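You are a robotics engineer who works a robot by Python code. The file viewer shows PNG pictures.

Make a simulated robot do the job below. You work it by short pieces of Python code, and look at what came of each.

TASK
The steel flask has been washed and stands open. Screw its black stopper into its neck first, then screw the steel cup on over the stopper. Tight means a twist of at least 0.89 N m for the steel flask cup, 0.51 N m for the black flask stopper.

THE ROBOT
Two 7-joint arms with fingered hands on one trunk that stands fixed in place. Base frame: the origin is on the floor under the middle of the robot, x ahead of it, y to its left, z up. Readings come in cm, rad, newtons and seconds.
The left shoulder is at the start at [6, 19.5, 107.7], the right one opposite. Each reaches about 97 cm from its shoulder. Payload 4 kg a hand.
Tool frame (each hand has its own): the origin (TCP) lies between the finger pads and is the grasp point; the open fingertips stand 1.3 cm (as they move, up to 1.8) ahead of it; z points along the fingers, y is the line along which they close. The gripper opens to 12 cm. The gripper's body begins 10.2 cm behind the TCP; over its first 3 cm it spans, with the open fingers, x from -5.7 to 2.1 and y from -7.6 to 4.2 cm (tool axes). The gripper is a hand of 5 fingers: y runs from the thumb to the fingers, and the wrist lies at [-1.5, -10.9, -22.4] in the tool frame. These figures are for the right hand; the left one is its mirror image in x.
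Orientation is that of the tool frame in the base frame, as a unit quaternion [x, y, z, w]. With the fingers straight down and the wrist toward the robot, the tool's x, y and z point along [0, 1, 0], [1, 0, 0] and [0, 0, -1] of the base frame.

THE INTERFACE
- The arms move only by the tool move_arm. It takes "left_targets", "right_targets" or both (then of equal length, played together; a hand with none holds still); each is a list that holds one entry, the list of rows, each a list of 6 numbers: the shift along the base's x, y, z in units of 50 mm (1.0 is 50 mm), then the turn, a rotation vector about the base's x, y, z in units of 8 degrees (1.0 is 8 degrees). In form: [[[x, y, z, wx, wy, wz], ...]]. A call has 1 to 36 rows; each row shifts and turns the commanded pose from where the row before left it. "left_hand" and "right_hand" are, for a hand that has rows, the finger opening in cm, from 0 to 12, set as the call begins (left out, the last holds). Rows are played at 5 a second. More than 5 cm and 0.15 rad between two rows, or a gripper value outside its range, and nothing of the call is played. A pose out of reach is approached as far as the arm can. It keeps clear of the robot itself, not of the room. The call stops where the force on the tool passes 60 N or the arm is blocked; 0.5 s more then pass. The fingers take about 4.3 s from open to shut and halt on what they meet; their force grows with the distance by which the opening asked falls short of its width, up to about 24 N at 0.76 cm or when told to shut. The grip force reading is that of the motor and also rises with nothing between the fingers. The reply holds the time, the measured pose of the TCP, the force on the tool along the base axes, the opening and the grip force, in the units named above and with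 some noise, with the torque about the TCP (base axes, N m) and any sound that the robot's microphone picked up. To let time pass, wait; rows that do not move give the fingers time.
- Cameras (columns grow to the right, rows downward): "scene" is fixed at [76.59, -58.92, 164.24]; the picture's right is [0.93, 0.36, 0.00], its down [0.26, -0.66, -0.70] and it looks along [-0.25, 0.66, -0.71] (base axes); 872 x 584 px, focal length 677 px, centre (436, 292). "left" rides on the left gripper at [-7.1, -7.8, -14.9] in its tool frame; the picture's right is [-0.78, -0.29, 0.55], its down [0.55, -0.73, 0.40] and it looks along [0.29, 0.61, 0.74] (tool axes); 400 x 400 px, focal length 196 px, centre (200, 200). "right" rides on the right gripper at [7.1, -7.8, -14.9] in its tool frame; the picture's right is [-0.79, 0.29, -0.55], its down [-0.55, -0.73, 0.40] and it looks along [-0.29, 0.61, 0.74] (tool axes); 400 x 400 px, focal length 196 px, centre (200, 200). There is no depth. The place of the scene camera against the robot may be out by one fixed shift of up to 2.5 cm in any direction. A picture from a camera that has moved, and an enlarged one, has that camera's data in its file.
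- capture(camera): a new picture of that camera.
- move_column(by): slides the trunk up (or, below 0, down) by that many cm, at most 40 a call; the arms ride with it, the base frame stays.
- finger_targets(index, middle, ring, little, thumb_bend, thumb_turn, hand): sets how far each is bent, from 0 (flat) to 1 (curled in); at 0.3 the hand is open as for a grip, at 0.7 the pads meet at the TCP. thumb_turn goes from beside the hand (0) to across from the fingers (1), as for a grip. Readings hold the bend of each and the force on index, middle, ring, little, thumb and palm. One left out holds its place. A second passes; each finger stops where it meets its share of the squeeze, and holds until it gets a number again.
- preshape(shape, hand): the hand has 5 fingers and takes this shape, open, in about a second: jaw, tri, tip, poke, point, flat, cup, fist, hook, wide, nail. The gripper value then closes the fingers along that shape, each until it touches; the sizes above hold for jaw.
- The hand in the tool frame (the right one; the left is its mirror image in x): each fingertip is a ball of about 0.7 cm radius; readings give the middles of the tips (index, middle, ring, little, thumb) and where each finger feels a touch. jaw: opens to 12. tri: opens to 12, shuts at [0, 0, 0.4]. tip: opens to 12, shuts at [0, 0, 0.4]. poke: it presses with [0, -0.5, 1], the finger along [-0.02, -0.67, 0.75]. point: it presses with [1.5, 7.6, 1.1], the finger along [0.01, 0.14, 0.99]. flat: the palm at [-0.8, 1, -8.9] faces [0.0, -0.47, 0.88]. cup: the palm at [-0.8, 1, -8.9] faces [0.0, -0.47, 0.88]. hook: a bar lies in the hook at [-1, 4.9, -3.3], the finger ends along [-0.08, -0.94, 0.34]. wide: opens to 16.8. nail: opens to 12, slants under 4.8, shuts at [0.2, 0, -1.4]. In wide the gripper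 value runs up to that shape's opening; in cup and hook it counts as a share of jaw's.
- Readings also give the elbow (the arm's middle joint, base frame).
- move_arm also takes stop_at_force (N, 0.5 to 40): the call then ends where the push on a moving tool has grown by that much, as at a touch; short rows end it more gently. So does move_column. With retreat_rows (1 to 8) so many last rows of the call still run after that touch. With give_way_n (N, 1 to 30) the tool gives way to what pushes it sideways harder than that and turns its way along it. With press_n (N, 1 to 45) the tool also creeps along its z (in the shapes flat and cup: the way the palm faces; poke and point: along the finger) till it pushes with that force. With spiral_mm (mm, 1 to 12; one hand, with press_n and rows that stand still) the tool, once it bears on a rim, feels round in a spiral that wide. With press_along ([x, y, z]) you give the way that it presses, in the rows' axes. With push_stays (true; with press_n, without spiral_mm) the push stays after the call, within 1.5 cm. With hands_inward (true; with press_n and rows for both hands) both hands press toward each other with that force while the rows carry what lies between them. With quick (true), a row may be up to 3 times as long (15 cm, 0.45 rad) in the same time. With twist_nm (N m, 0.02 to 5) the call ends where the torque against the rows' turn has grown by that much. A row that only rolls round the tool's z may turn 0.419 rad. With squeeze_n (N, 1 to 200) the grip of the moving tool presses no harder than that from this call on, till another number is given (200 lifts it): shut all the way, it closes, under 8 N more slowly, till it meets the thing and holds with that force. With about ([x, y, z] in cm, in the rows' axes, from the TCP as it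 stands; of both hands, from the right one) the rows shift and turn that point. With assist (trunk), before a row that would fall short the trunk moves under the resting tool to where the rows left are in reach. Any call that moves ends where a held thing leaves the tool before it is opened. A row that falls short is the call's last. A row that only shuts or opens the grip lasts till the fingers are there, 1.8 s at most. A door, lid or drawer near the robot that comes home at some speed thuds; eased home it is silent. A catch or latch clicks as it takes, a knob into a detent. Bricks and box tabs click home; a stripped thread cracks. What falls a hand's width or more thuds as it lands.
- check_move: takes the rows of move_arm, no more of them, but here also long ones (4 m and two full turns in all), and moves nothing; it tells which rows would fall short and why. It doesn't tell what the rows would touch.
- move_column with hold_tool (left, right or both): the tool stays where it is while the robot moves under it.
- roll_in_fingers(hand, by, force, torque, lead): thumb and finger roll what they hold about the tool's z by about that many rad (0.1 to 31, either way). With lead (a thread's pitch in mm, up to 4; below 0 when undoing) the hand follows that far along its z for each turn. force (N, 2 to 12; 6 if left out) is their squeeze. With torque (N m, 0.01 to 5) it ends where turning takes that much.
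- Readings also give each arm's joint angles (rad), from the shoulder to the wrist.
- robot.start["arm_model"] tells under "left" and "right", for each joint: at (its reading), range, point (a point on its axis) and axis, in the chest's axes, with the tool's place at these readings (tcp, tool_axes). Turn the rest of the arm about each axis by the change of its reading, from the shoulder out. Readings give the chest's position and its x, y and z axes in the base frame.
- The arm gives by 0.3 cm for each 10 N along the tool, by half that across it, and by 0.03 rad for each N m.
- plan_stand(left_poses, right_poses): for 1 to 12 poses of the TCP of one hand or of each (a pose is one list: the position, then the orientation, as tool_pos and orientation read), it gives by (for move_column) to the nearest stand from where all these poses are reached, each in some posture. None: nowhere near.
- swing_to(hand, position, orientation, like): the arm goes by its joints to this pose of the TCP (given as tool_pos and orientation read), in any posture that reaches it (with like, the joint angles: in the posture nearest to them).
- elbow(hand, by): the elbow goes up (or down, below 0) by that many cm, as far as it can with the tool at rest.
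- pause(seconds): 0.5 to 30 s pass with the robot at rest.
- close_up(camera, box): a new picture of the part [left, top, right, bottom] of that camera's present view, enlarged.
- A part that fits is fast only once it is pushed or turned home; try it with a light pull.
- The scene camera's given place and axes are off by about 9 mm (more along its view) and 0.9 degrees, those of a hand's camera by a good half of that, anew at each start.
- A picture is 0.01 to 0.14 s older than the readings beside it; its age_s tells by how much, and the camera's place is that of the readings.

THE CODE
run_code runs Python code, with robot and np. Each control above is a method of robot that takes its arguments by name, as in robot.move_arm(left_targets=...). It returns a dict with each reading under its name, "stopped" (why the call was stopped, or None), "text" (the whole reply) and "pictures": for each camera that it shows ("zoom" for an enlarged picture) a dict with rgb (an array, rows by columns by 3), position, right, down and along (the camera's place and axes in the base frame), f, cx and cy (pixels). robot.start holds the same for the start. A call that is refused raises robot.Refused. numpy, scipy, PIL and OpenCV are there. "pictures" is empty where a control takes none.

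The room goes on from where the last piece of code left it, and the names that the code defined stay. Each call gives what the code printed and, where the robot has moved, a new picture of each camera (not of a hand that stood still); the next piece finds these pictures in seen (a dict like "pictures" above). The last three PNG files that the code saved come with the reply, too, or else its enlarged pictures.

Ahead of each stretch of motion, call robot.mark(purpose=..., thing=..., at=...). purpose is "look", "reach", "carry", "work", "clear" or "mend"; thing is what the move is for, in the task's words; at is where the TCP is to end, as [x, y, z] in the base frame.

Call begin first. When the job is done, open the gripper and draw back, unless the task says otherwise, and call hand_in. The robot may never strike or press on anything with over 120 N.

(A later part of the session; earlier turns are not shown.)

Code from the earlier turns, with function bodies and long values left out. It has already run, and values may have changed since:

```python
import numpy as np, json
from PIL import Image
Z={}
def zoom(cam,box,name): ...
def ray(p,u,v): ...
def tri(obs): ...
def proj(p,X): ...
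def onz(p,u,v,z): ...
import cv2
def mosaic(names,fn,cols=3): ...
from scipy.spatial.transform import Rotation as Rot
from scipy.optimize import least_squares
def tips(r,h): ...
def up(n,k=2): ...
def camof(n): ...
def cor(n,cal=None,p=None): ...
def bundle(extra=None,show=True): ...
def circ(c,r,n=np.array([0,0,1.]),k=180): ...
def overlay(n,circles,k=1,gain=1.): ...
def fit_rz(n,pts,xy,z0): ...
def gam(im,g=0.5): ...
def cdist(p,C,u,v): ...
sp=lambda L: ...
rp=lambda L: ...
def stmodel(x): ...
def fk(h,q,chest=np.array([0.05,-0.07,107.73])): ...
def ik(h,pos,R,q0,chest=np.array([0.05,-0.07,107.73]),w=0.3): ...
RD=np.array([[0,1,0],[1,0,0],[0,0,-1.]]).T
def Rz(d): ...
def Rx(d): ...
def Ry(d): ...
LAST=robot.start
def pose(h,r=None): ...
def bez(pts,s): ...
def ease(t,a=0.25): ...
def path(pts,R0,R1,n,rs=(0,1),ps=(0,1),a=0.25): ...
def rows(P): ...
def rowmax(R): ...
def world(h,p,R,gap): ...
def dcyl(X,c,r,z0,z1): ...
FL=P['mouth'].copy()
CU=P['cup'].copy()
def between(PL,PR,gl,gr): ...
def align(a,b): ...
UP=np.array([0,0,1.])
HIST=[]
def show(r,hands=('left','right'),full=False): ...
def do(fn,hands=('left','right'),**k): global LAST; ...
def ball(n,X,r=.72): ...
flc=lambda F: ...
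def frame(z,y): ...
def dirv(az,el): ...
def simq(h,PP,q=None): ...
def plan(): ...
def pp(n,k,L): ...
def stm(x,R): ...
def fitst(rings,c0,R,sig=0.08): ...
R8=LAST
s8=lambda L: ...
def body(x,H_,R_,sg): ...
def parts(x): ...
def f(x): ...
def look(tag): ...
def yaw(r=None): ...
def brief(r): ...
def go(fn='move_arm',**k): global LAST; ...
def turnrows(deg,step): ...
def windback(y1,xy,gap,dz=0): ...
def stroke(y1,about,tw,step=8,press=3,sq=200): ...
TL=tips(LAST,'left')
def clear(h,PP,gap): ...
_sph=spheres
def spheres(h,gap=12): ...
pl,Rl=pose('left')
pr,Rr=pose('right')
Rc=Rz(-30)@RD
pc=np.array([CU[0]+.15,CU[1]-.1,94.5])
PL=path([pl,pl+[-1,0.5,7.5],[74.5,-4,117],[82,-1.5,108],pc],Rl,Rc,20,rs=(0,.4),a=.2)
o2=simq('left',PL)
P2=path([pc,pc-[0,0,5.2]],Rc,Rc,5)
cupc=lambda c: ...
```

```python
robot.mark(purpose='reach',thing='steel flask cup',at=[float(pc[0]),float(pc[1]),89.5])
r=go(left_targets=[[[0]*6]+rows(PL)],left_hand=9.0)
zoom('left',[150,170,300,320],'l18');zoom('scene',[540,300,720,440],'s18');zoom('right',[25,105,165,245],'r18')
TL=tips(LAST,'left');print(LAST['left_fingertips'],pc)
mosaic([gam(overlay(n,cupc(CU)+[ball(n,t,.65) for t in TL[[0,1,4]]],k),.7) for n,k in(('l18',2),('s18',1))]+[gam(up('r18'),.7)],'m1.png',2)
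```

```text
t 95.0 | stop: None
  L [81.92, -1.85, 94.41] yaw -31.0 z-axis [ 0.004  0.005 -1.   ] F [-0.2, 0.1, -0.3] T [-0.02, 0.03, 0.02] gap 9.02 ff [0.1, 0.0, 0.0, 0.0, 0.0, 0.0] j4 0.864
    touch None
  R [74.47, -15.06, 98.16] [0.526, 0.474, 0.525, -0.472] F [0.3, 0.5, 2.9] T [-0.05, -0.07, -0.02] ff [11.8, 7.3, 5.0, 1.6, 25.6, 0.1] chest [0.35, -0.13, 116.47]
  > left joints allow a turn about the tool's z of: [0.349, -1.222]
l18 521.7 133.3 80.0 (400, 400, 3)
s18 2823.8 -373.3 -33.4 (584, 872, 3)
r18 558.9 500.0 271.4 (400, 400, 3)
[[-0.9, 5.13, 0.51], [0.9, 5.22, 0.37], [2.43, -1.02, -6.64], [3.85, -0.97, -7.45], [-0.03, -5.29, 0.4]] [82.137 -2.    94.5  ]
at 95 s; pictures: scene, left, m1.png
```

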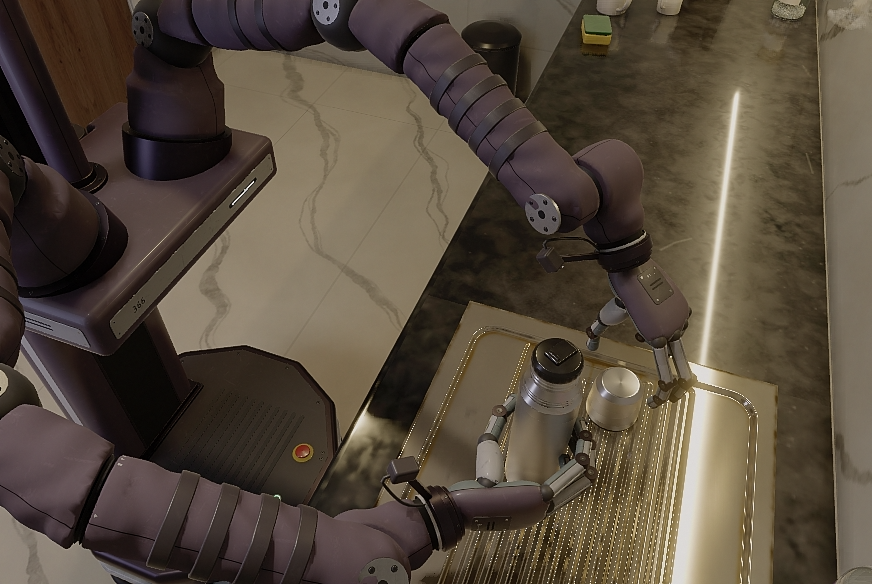

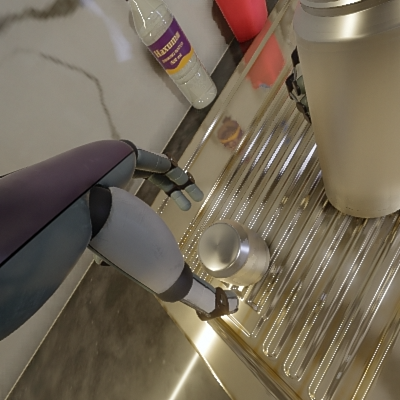

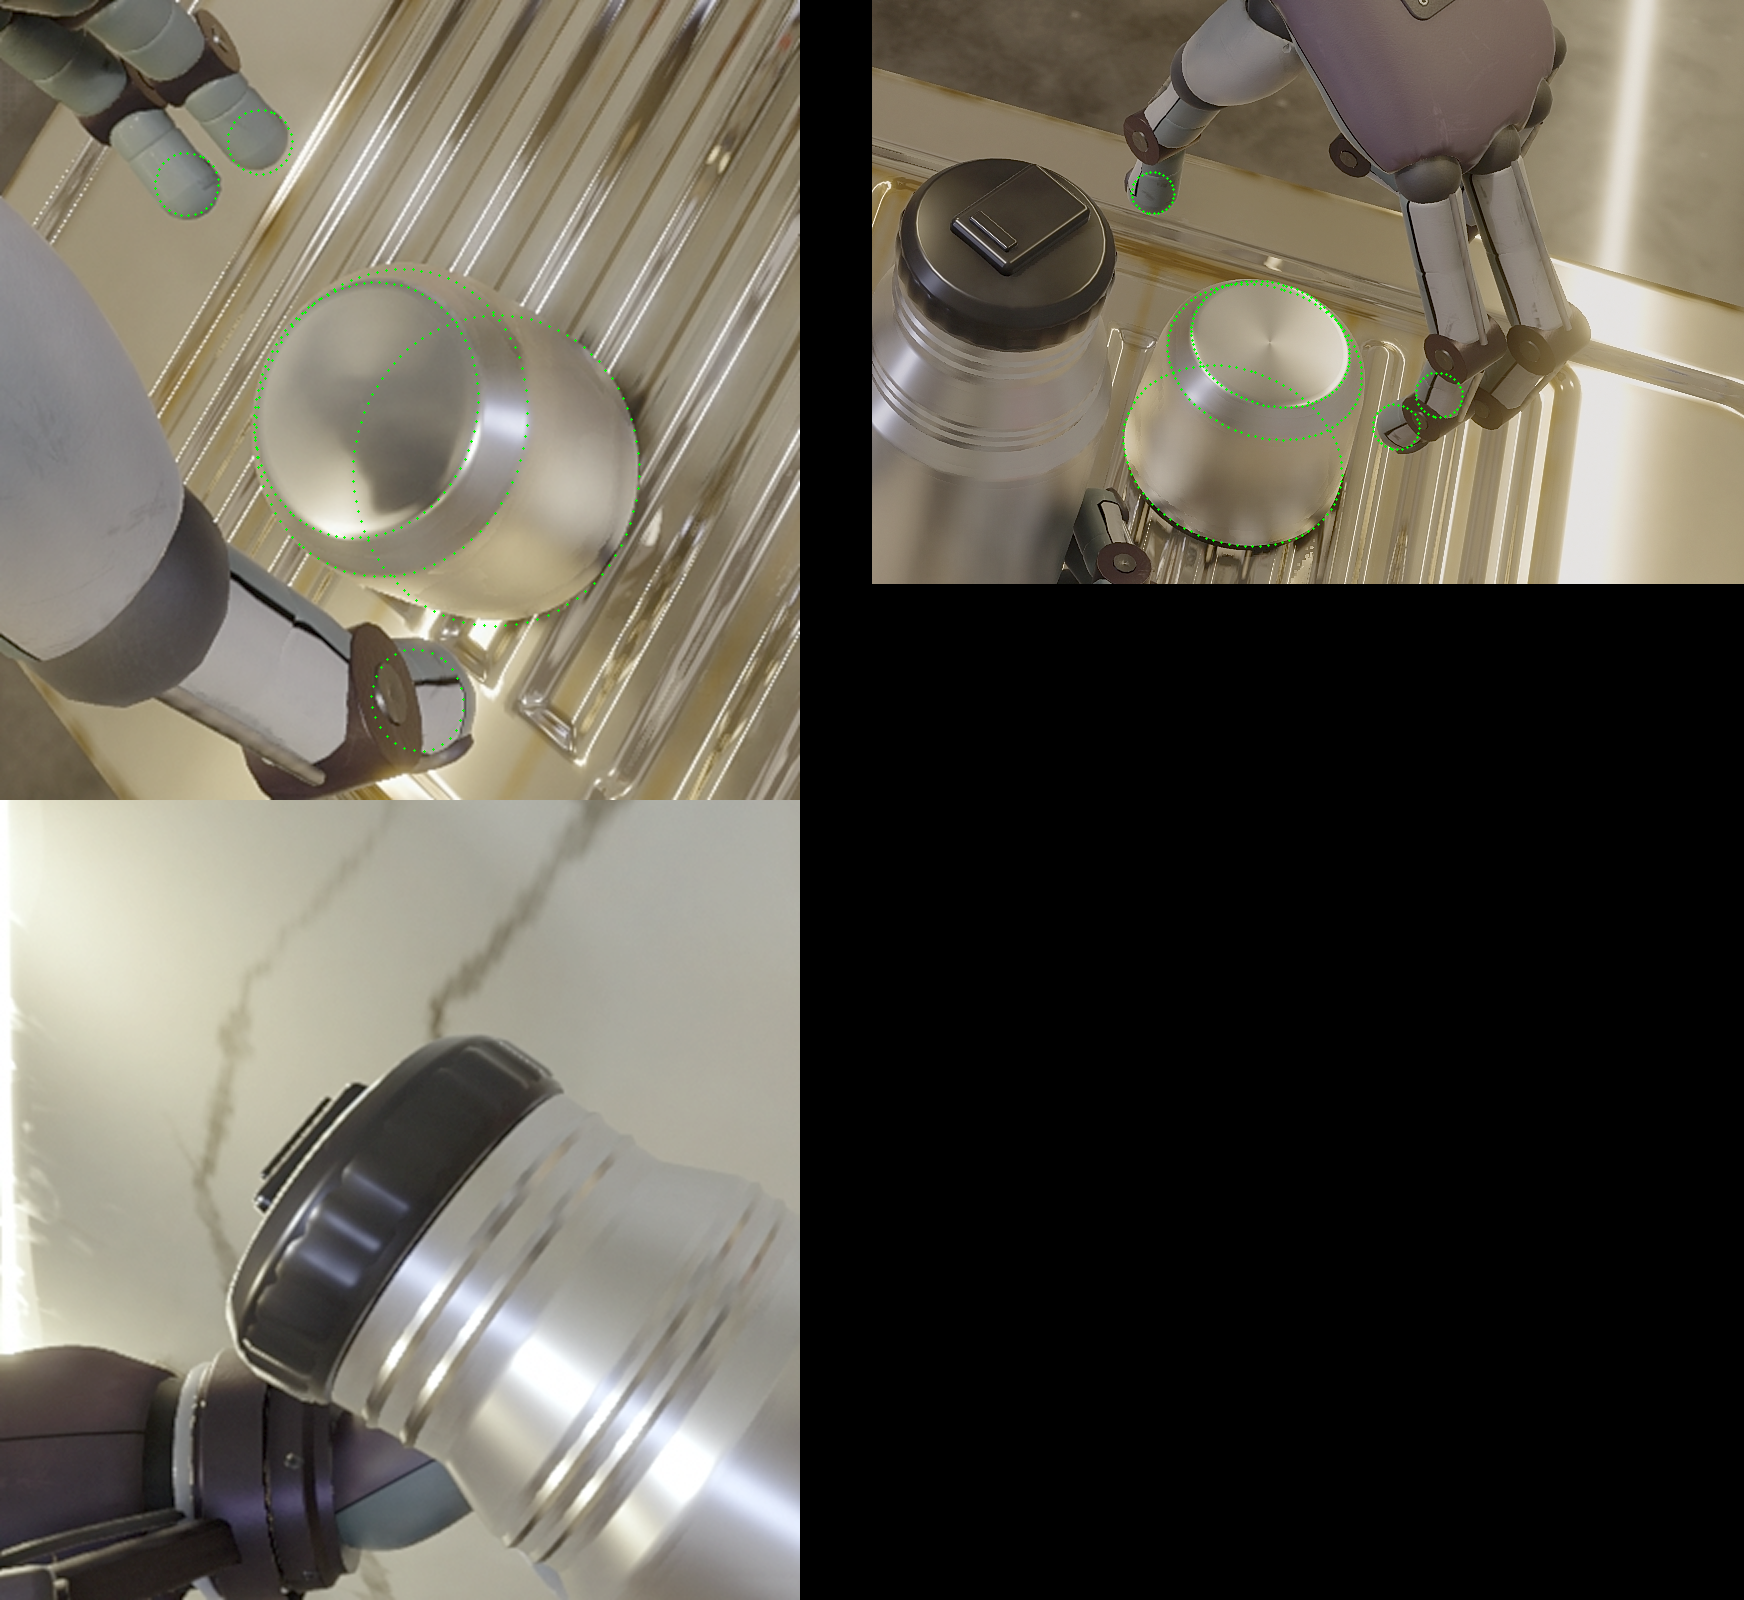

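```python
pl,Rl=pose('left');pt=np.array([CU[0]+.18,CU[1]-.12,89.3])
robot.mark(purpose='reach',thing='steel flask cup',at=[float(v) for v in pt])
r=go(left_targets=[rows(path([pl,pt],Rl,Rc,7))])
if r['stopped'] is None and max(r['left_finger forces'])<1:
    r=go(left_targets=[[[0]*6]],left_hand=0,squeeze_n=14)
print(pt,LAST['left_fingertips']);R19=LAST
zoom('left',[140,170,290,320],'l19');zoom('scene',[540,320,720,460],'s19')
mosaic([gam(overlay(n,cupc(CU),k),.7) for n,k in(('l19',2),('s19',1))],'m1.png',2)
```

```text
t 97.6 | stop: None
  L [82.3, -2.05, 89.47] yaw -30.0 z-axis [ 0.001 -0.002 -1.   ] F [0.1, 0.0, 0.3] T [0.02, 0.03, 0.02] gap 9.02 ff [0.0, 0.1, 0.1, 0.1, 0.0, 0.0] j4 0.819
    touch None
  R [74.46, -15.04, 98.16] [0.526, 0.473, 0.525, -0.472] F [-0.4, -0.1, 2.6] T [-0.06, -0.03, -0.05] ff [11.4, 7.4, 5.2, 1.8, 26.5, 0.0] chest [0.35, -0.13, 116.47]
  > left joints allow a turn about the tool's z of: [0.349, -1.047]
t 99.9 | stop: None
  L [82.29, -2.09, 89.47] yaw -30.0 z-axis [ 0.001 -0.002 -1.   ] F [-0.1, 0.5, -0.8] T [0.03, 0.02, -0.01] gap 5.75 ff [7.9, 6.6, 0.0, 0.0, 14.9, 0.1] j4 0.817
    touch [[-0.9, 3.09, 0.46], [0.7, 3.12, 0.47], None, None, [0.0, -3.29, 0.41]]
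  R [74.46, -15.04, 98.16] [0.526, 0.473, 0.525, -0.472] F [-0.5, 0.5, 3.2] T [-0.05, -0.06, 0.0] ff [11.6, 7.2, 5.1, 1.8, 26.4, 0.1] chest [0.35, -0.13, 116.47]
  > left joints allow a turn about the tool's z of: [0.349, -1.047]
[82.167 -2.02  89.3  ] [[-0.98, 3.66, 0.54], [0.83, 3.42, 0.42], [2.48, -0.9, -7.49], [3.76, -0.79, -8.12], [0.0, -3.74, 0.39]]
l19 521.7 160.0 80.0 (400, 400, 3)
s19 2823.8 -373.3 -116.8 (584, 872, 3)
at 100 s; pictures: scene, left, m1.png
```

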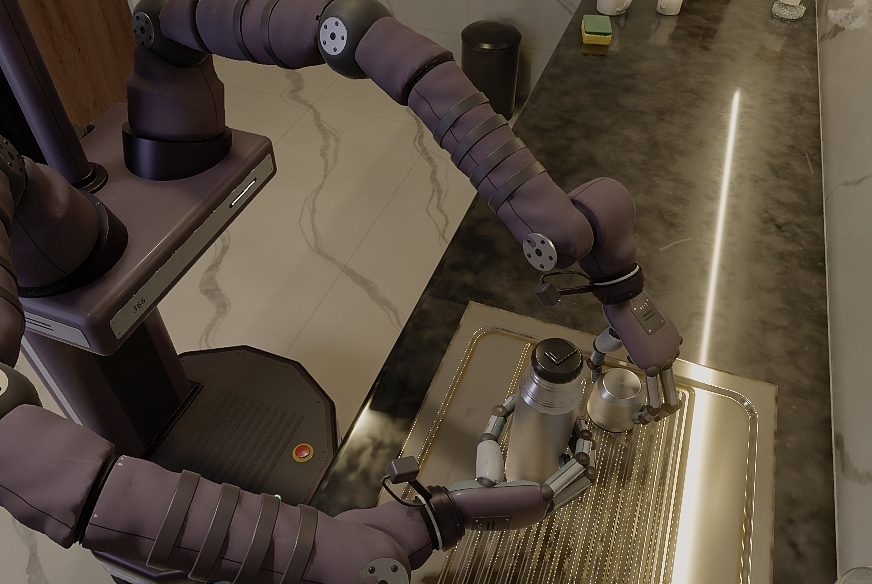

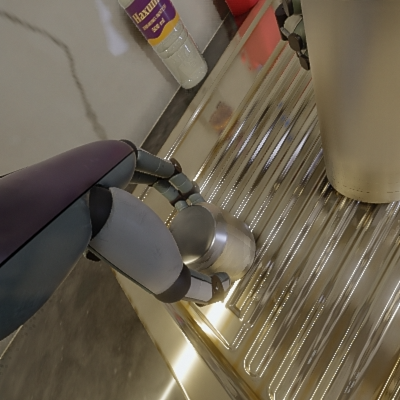

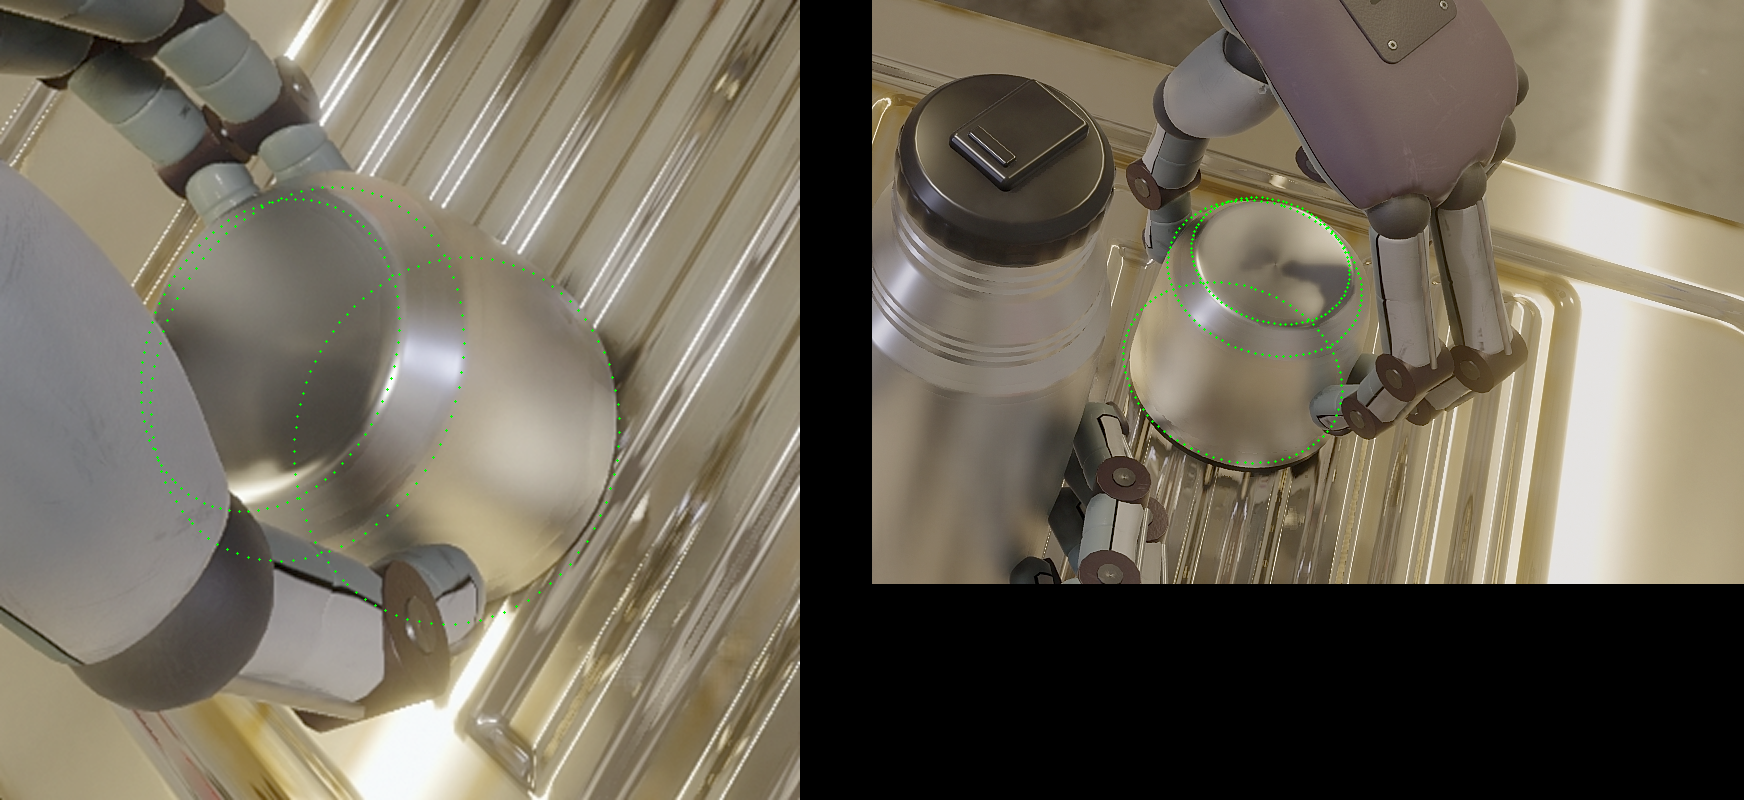

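```python
FL2=np.array([74.55,-15.12,107.7])
pl,Rl=pose('left');pr,Rr=pose('right')
ph=np.array([FL2[0]+.12,FL2[1]+.1,114.5])
PL=path([pl,pl+[0,0,14],[79,-2,120],[74,-12,119],ph],Rl,Rz(0)@RD,20,rs=(.45,1),a=.2)
def cupclear(PP):
    o=[]
    for p,R in PP:
        X=np.vstack([circ(p+R[:,2]*h,3.5,R[:,2],40) for h in(3.95,2,0,-2)]+[circ(p+R[:,2]*3.95,2,R[:,2],20)])
        o.append(round(float(np.minimum(dcyl(X,FL2[:2],3.47,85,103.4),dcyl(X,FL2[:2],2.7,85,109.7)).min()),1))
    return o
cc=cupclear(PL);cl=clear('left',PL,6)['flask']
print(cc,cl,rowmax(rows(PL)),min(between(PL,[(pr,Rr)]*len(PL),6,6.5)))
o2=simq('left',PL);j4=[round(float(x[0][3]),2) for x in o2];print(j4)
ck=robot.check_move(left_targets=[rows(PL)])['text'];print(ck.split('\n')[0])
if 'every row is in reach' in ck and min(cc)>0.7 and min(cl)>2 and min(j4)>0.55:
    robot.mark(purpose='carry',thing='steel flask cup',at=[float(ph[0]),float(ph[1]),108.0])
    r=go(left_targets=[rows(PL)])
    R20=LAST
    zoom('scene',[485,265,645,415],'s20');zoom('right',[0,75,160,235],'r20');zoom('left',[160,190,290,320],'l20')
    Image.fromarray(gam(up('s20',2)[:,300:1400],.7)).save('m1.png')
    Image.fromarray(gam(up('r20',3),.8)).save('m2.png')
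    Image.fromarray(gam(up('l20',3),.7)).save('m3.png')
```

```text
[8.2, 8.2, 8.2, 8.2, 8.1, 8.0, 7.8, 7.5, 7.2, 6.7, 6.1, 6.0, 5.1, 3.8, 2.9, 3.1, 3.2, 2.6, 1.7, 1.1, 0.8] [4.9, 5.0, 5.3, 5.4, 5.4, 5.9, 6.9, 8.3, 9.4, 9.3, 9.3, 8.7, 8.0, 7.6, 7.2, 6.8, 6.2, 5.2, 4.4, 3.8, 3.5] (np.float64(2.34), np.float64(0.059)) 8.4
[0.81, 0.81, 0.82, 0.83, 0.84, 0.85, 0.85, 0.86, 0.86, 0.86, 0.86, 0.87, 0.88, 0.89, 0.89, 0.89, 0.88, 0.86, 0.84, 0.82, 0.81]
every row is in reach
t 104.3 | stop: None
  L [74.66, -15.05, 114.53] yaw -0.1 z-axis [-0.001  0.001 -1.   ] F [0.2, 0.4, -1.2] T [0.01, 0.0, 0.02] gap 5.64 ff [7.3, 6.3, 0.0, 0.1, 13.6, 0.0] j4 0.813
    touch [[-0.92, 3.07, 0.52], [0.72, 2.93, 0.5], None, None, [-0.08, -3.3, 0.43]]
  R [74.47, -15.05, 98.14] [0.526, 0.473, 0.525, -0.472] F [-1.1, 0.4, 0.8] T [-0.04, -0.03, 0.01] ff [11.4, 7.5, 4.7, 2.1, 26.9, 0.1] chest [0.33, -0.19, 116.47]
  > left joints allow a turn about the tool's z of: [1.047, -0.349]
s20 2635.5 -66.2 105.1 (584, 872, 3)
r20 489.1 500.0 312.5 (400, 400, 3)
l20 601.9 123.1 30.8 (400, 400, 3)
at 104 s; pictures: scene, left, m1.png, m2.png, m3.png
```

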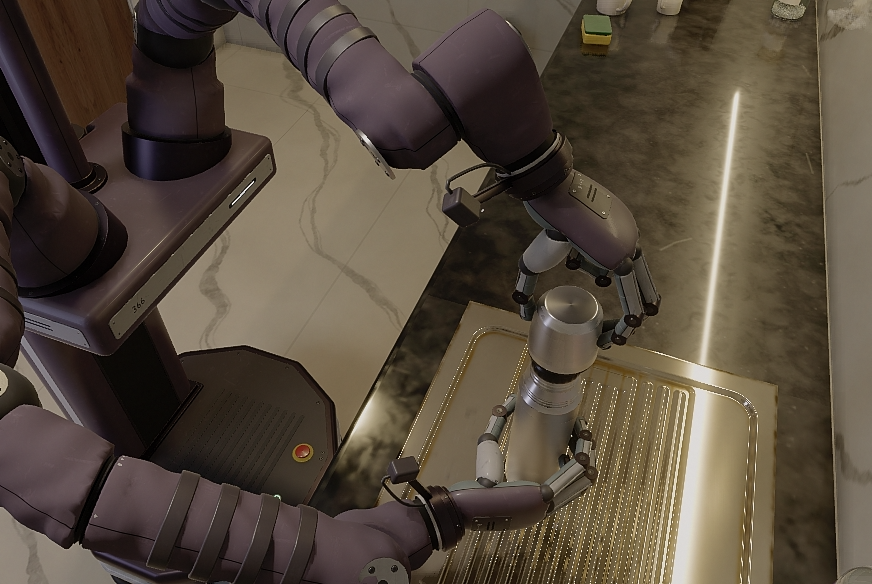

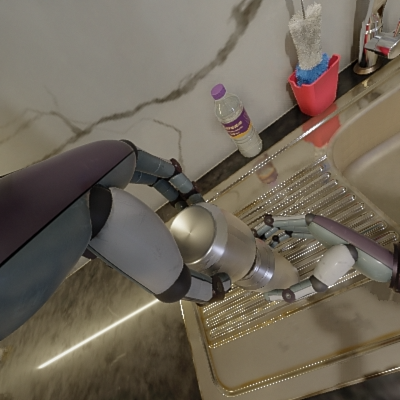

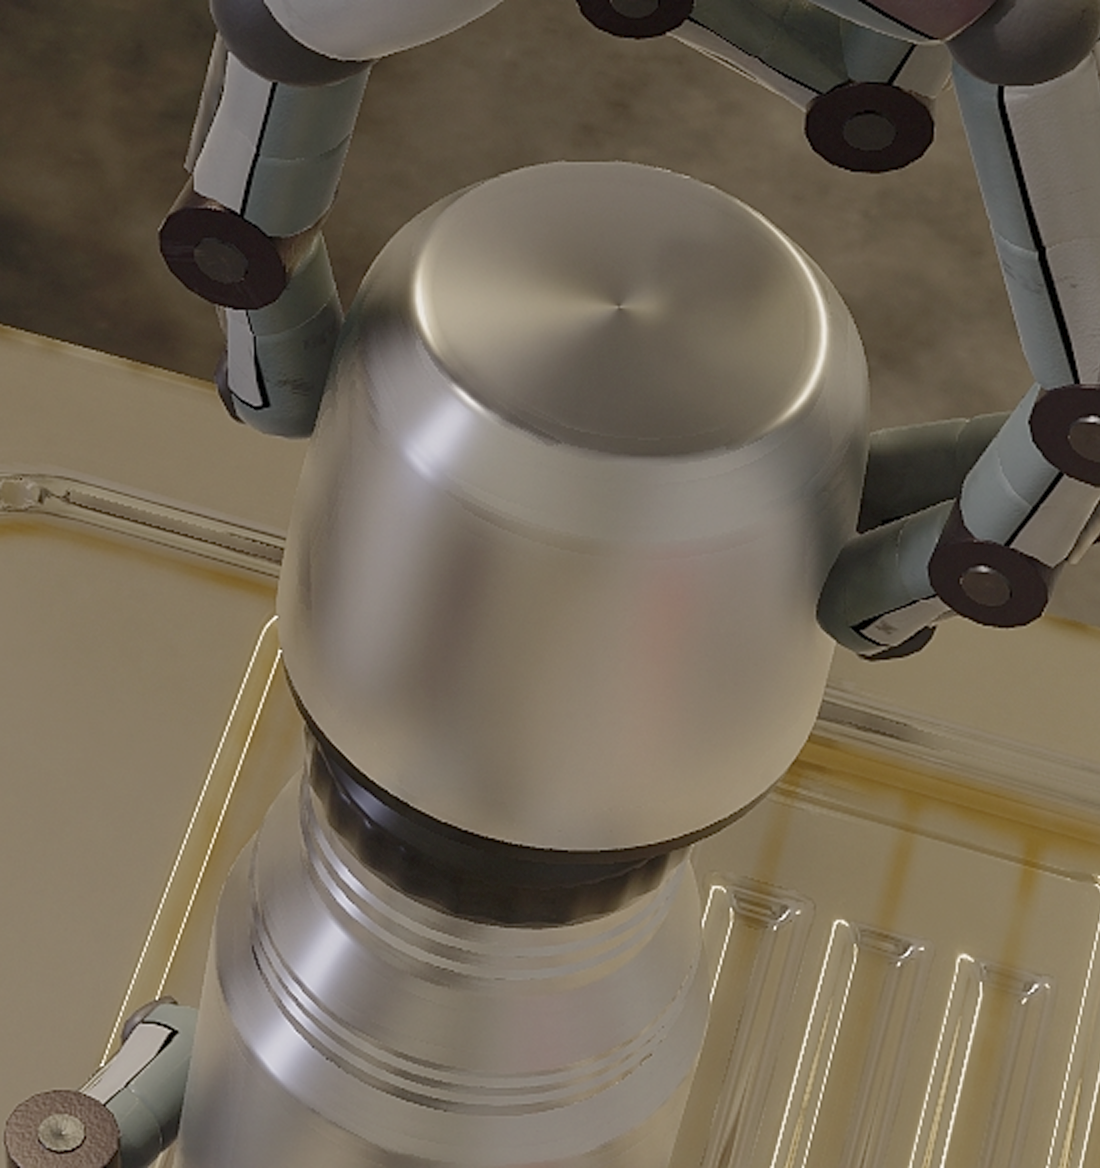

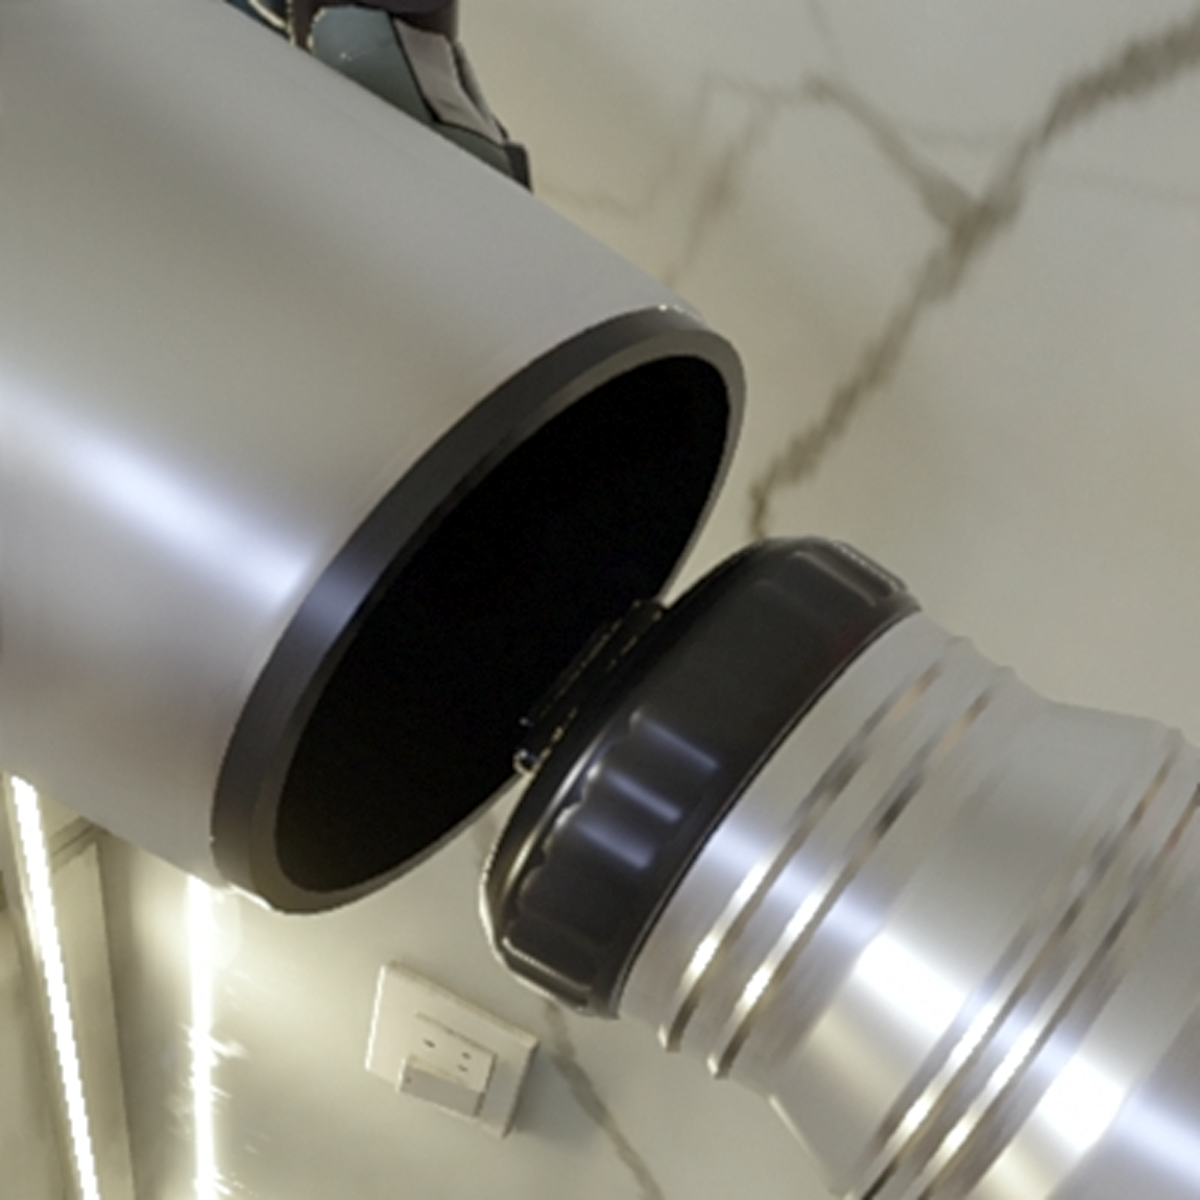

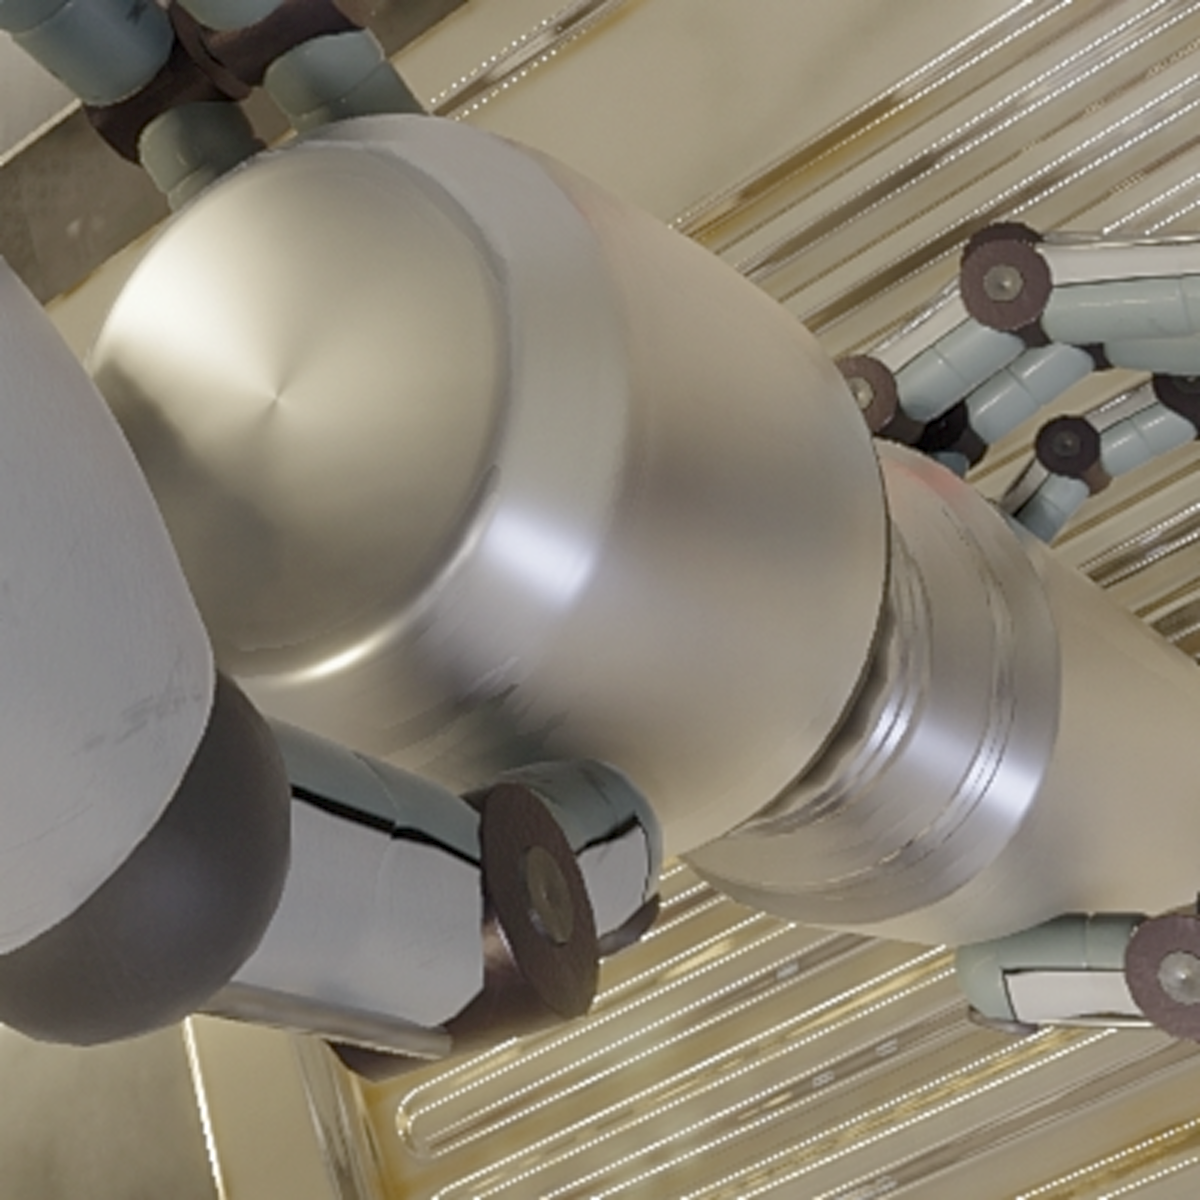

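```python
s20=lambda L:pp('s20',2,[(u+300,v) for u,v in L])
CP=[pp('r20',3,[(275,850),(300,740),(380,595),(480,475),(590,390),(680,355),(728,400),(705,500),(310,890),(400,862),(480,805)]),
 pp('r20',3,[(212,830),(240,710),(310,590),(420,460),(540,355),(640,311)])+s20([(285,670),(340,755),(450,825),(580,851),(700,830),(770,785)])+pp('l20',3,[(887,540),(870,640),(820,750),(740,825),(870,435)]),
 s20([(414,290),(460,400),(560,448),(660,457),(770,430),(830,335),(790,235)])+pp('l20',3,[(515,370),(490,250),(420,175),(490,510),(400,635),(300,683)])]
FP=[s20([(217,950),(260,1050),(350,1125),(480,1160),(600,1145)])+pp('l20',3,[(1060,680),(1040,570),(1030,810),(950,895),(850,922),(760,910)]),
 s20([(253,950),(300,1035),(400,1097),(500,1115),(600,1098)])+pp('r20',3,[(905,1195),(1010,1060),(1110,915),(1195,790)]),
 pp('r20',3,[(620,1010),(660,915),(740,795),(830,685),(910,617)])]
CH=np.array([0,.33,6.33]);CR=np.array([3.1,3.5,2.43]);FH2=np.array([4.15,3.39,.09]);FR2=np.array([3.39,3.03,2.515])
nms=['s20','r20','l20'];cams={n:cor(n) for n in nms}
def parts(x): return body(x[:5],CH+x[19:22],CR+x[22:25],1),body(x[5:10],FH2+x[25:28],FR2+x[28:31],-1)
def f(x):
    A,B=parts(x);off={n:x[10+3*i:13+3*i] for i,n in enumerate(nms)}
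    top=A[2][:-1].mean(0);ex=[]
    for n,u,v in s20([(620,307)])+pp('l20',3,[(277,400)]):
        p=cams[n];ex+=list((proj(p,top+off[n])-[u,v])*((top-p['position'])@p['along'])/p['f']/.03)
    return np.r_[[cdist(cams[n],C+off[n],u,v)/.02 for C,Rr in zip(A+B,CP+FP) for n,u,v in Rr],ex,x[10:19]/.1,x[19:]/.05,(x[8:10]-[.01,-.01])/.01]
s=least_squares(f,np.r_[74.55,-15.1,110.6,0,0,FL2,0,0,np.zeros(21)],loss='soft_l1');x=s.x;X20=x.copy()
print('cup',x[:5],'flask',x[5:10],'\noff',x[10:19],'\nshape',x[19:],np.sqrt((s.fun**2).mean()))
pl,Rl=pose('left');print('cup mouth from TCP',x[:3]-pl)
A,B=parts(x)
print('right hand turn since grip',np.degrees(Rot.from_matrix(pose('right')[1]@pose('right',R8)[1].T).as_rotvec()),pose('right')[0]-pose('right',R8)[0])
zoom('right',[230,250,330,350],'r20_base')
mosaic([gam(overlay(n,[C+x[10+3*i:13+3*i] for C in A+B],k),.7) for i,(n,k) in enumerate((('s20',1),('r20',2),('l20',2)))]+[up('r20_base')],'m1.png',2)
```

```text
cup [ 74.623 -15.083 110.455  -0.007  -0.002] flask [ 74.509 -15.046 107.781   0.021  -0.005] 
off [-0.017  0.052  0.07   0.187 -0.006 -0.099 -0.102 -0.043  0.012] 
shape [ 0.004 -0.058  0.047  0.037 -0.054  0.016 -0.08  -0.005  0.14  -0.003
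  0.066  0.087] 1.254220355834876
cup mouth from TCP [-0.037 -0.033 -4.075]
right hand turn since grip [-0.163  0.18  -1.091] [ 0.2  -0.06 -0.09]
r20_base 782.5 -120.0 -200.0 (400, 400, 3)
at 104 s; pictures: m1.png
```

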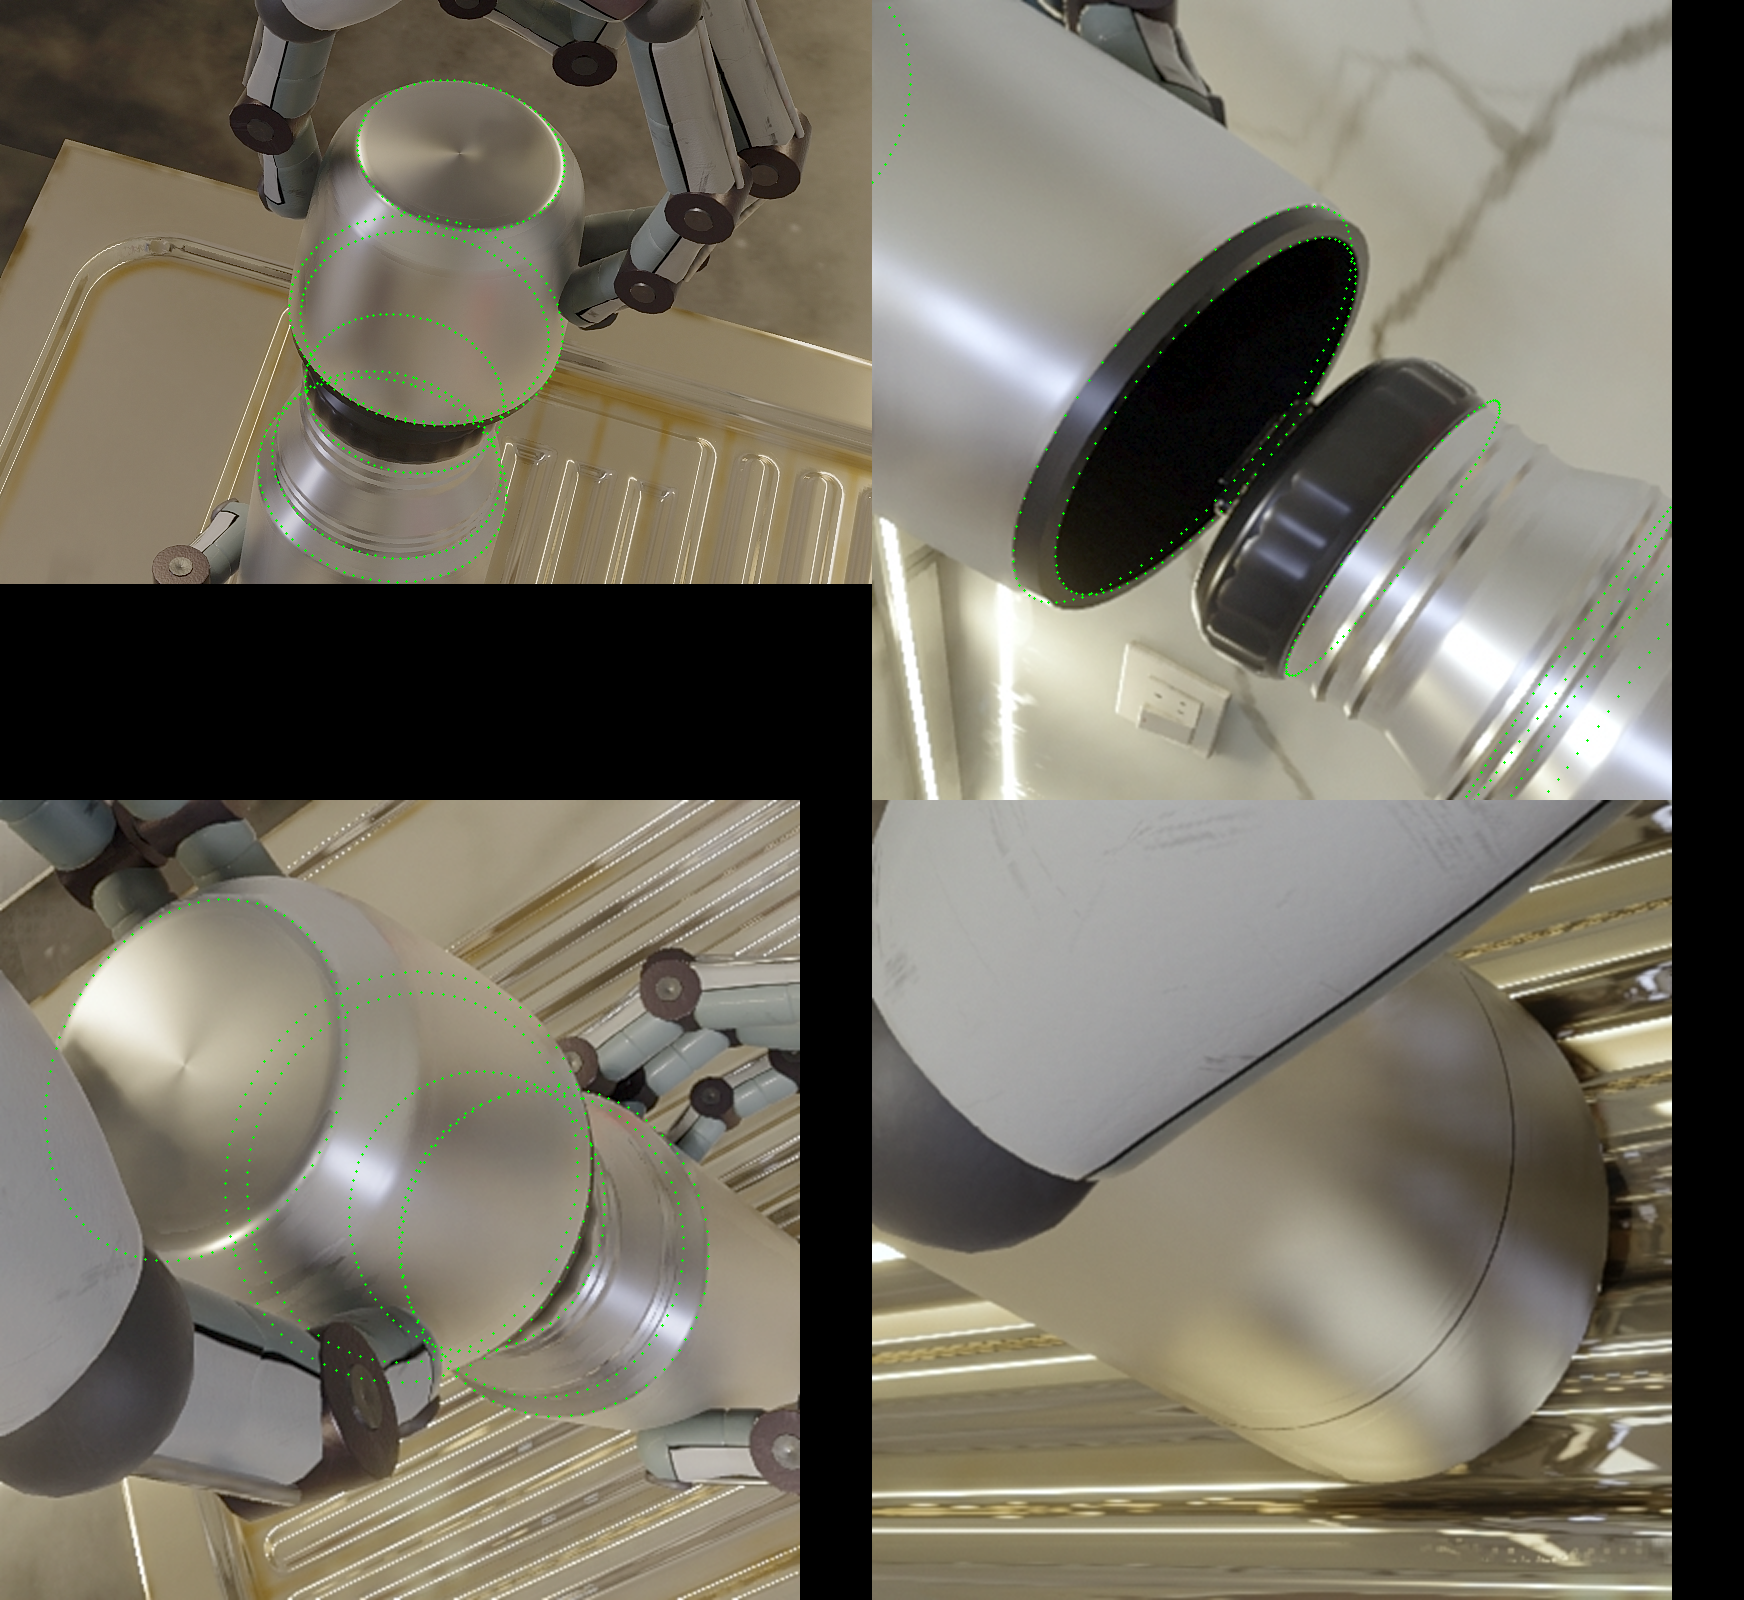

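```python
pl,Rl=pose('left')
NF=np.array([0.008,-0.005,1]);QF=align(UP,NF)
R1_=QF@Rz(27)@RD
p1=np.array([74.60,-15.02,109.6]);p2=p1-NF*2.1
PP=path([pl,p1],Rl,R1_,10,a=.01)+path([p1,p2],R1_,R1_,10,a=.01)[1:]
ck=robot.check_move(left_targets=[rows(PP)])['text'];print(ck.split('\n')[0],[round(float(x[0][3]),2) for x in simq('left',PP)])
if 'every row is in reach' in ck:
    robot.mark(purpose='carry',thing='steel flask cup',at=[74.6,-15.0,108.2])
    r=go(left_targets=[rows(PP)],stop_at_force=4)
    def look(tag):
        zoom('scene',[485,310,635,440],'s'+tag);zoom('right',[30,105,190,265],'r'+tag);zoom('left',[160,175,300,315],'l'+tag)
        mosaic([gam(Z['s'+tag]['rgb'][:,140:740],.7),gam(cv2.resize(Z['r'+tag]['rgb'],(600,600)),.8),gam(cv2.resize(Z['l'+tag]['rgb'],(600,600)),.7)],'m1.png',3)
    look('21')
```

```text
every row is in reach [0.8, 0.8, 0.79, 0.77, 0.75, 0.73, 0.71, 0.68, 0.64, 0.59, 0.53, 0.54, 0.55, 0.56, 0.57, 0.58, 0.59, 0.6, 0.61, 0.61, 0.62]
t 108.3 | stop: stopped in row 17 (left hand): the force on the tool changed by as much as was asked; the commanded pose now lies on the row's line, as far along as the tool got
  L [74.75, -15.17, 108.55] yaw 27.1 z-axis [-0.004  0.    -1.   ] F [-1.6, 0.6, 1.6] T [-0.01, 0.03, 0.0] gap 5.7 ff [7.6, 6.0, 0.0, 0.0, 15.2, 0.1] j4 0.592
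    touch [[-0.91, 3.12, 0.5], [0.7, 3.03, 0.54], None, None, [-0.05, -3.32, 0.41]]
  R [74.5, -15.03, 98.16] [0.526, 0.473, 0.525, -0.473] F [1.2, 0.3, 0.7] T [0.02, 0.05, 0.0] ff [12.1, 8.2, 4.4, 1.2, 24.8, 0.0] chest [0.33, -0.19, 116.47]
  > left joints allow a turn about the tool's z of: [1.571, 0.0]
s21 3041.0 -121.0 -80.9 (584, 872, 3)
r21 489.1 425.0 237.5 (400, 400, 3)
l21 558.9 114.3 71.4 (400, 400, 3)
at 108 s; pictures: scene, left, m1.png
```

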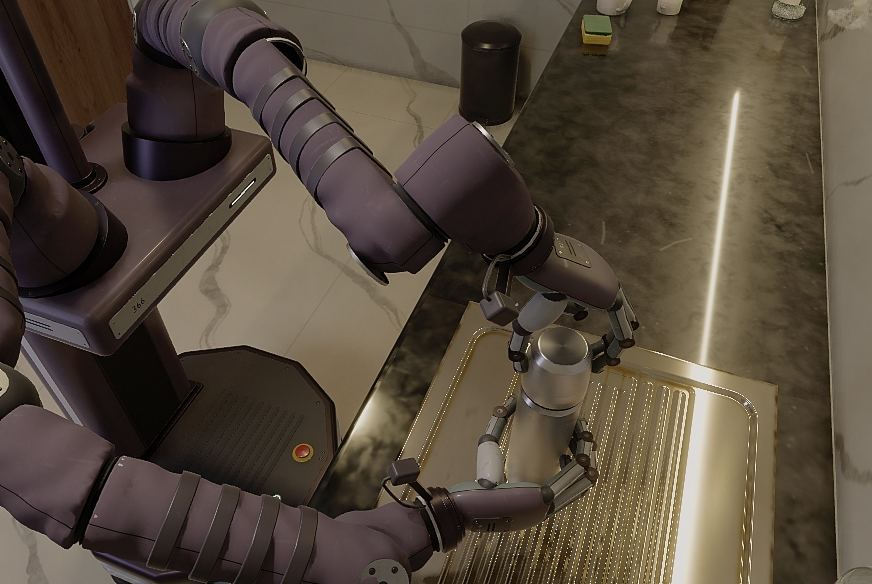

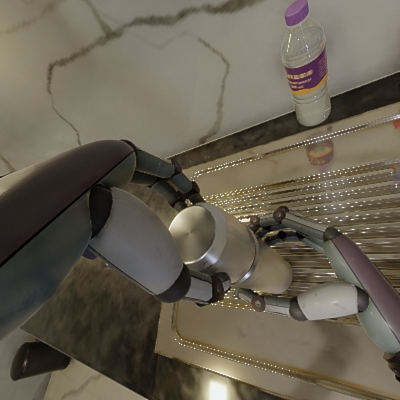

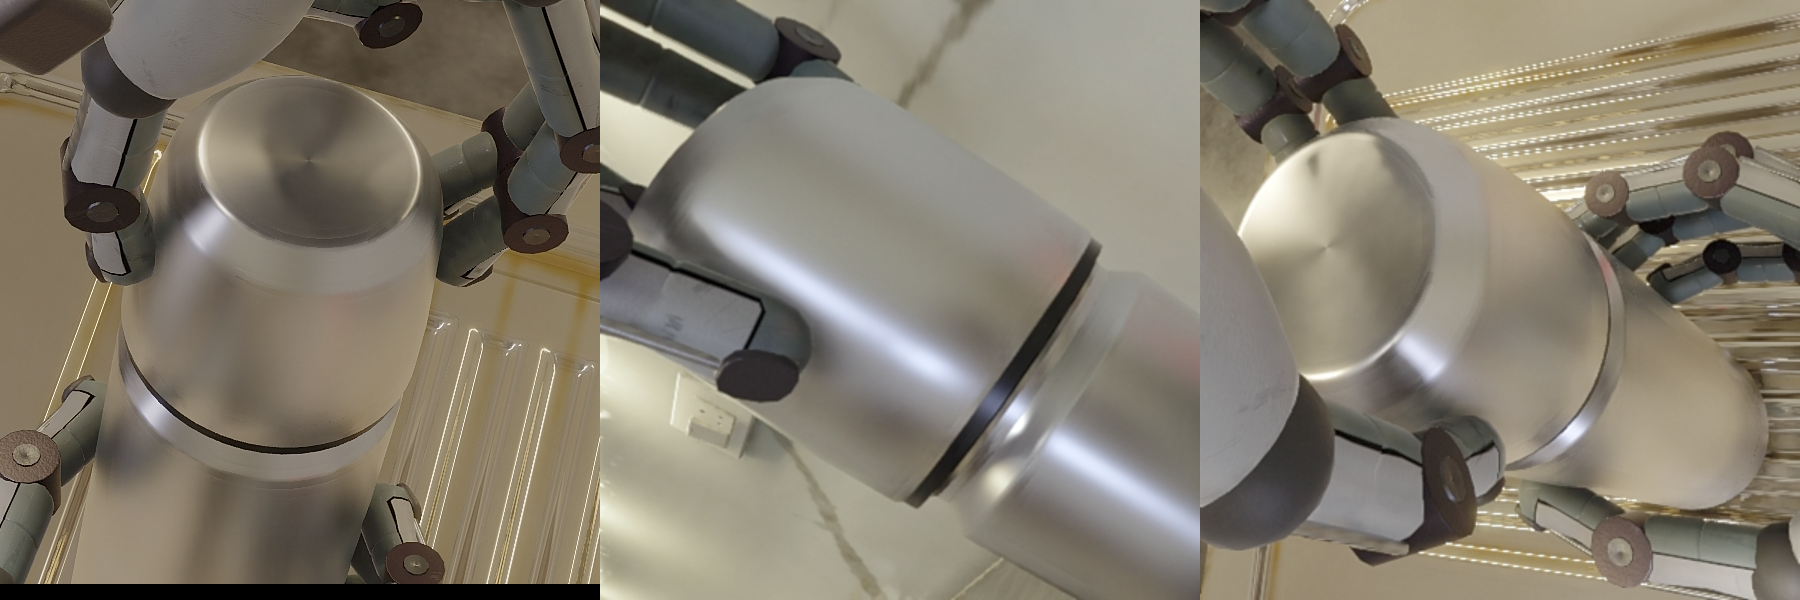

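```python
pl,_=pose('left')
robot.mark(purpose='work',thing='steel flask cup',at=[74.6,-15.1,float(pl[2])])
rw=turnrows(-62-yaw(),8);rw=[[-0.08/5/len(rw),0.06/5/len(rw)]+w[2:] for w in rw]
r=go(left_targets=[rw],about=[-0.1,-0.04,0],press_n=3,twist_nm=0.4)
look('22')
```

```text
t 111.5 | stop: None
  L [74.6, -15.05, 108.45] yaw -61.9 z-axis [ 0.003  0.003 -1.   ] F [1.6, -0.8, 1.8] T [-0.07, -0.01, 0.05] gap 5.67 ff [7.9, 7.2, 0.1, 0.0, 13.9, 0.0] j4 0.691
    touch [[-0.95, 3.17, 0.51], [0.88, 3.12, 0.63], None, None, [-0.06, -3.33, 0.47]]
  R [74.5, -15.06, 98.2] [0.527, 0.473, 0.526, -0.472] F [-2.1, 0.9, 0.5] T [-0.03, -0.08, -0.11] ff [11.9, 7.4, 4.0, 1.9, 28.0, 0.1] chest [0.33, -0.14, 116.47]
  > left joints allow a turn about the tool's z of: [0.175, -1.571]
s22 3041.0 -121.0 -80.9 (584, 872, 3)
r22 489.1 425.0 237.5 (400, 400, 3)
l22 558.9 114.3 71.4 (400, 400, 3)
at 112 s; pictures: scene, left, m1.png
```

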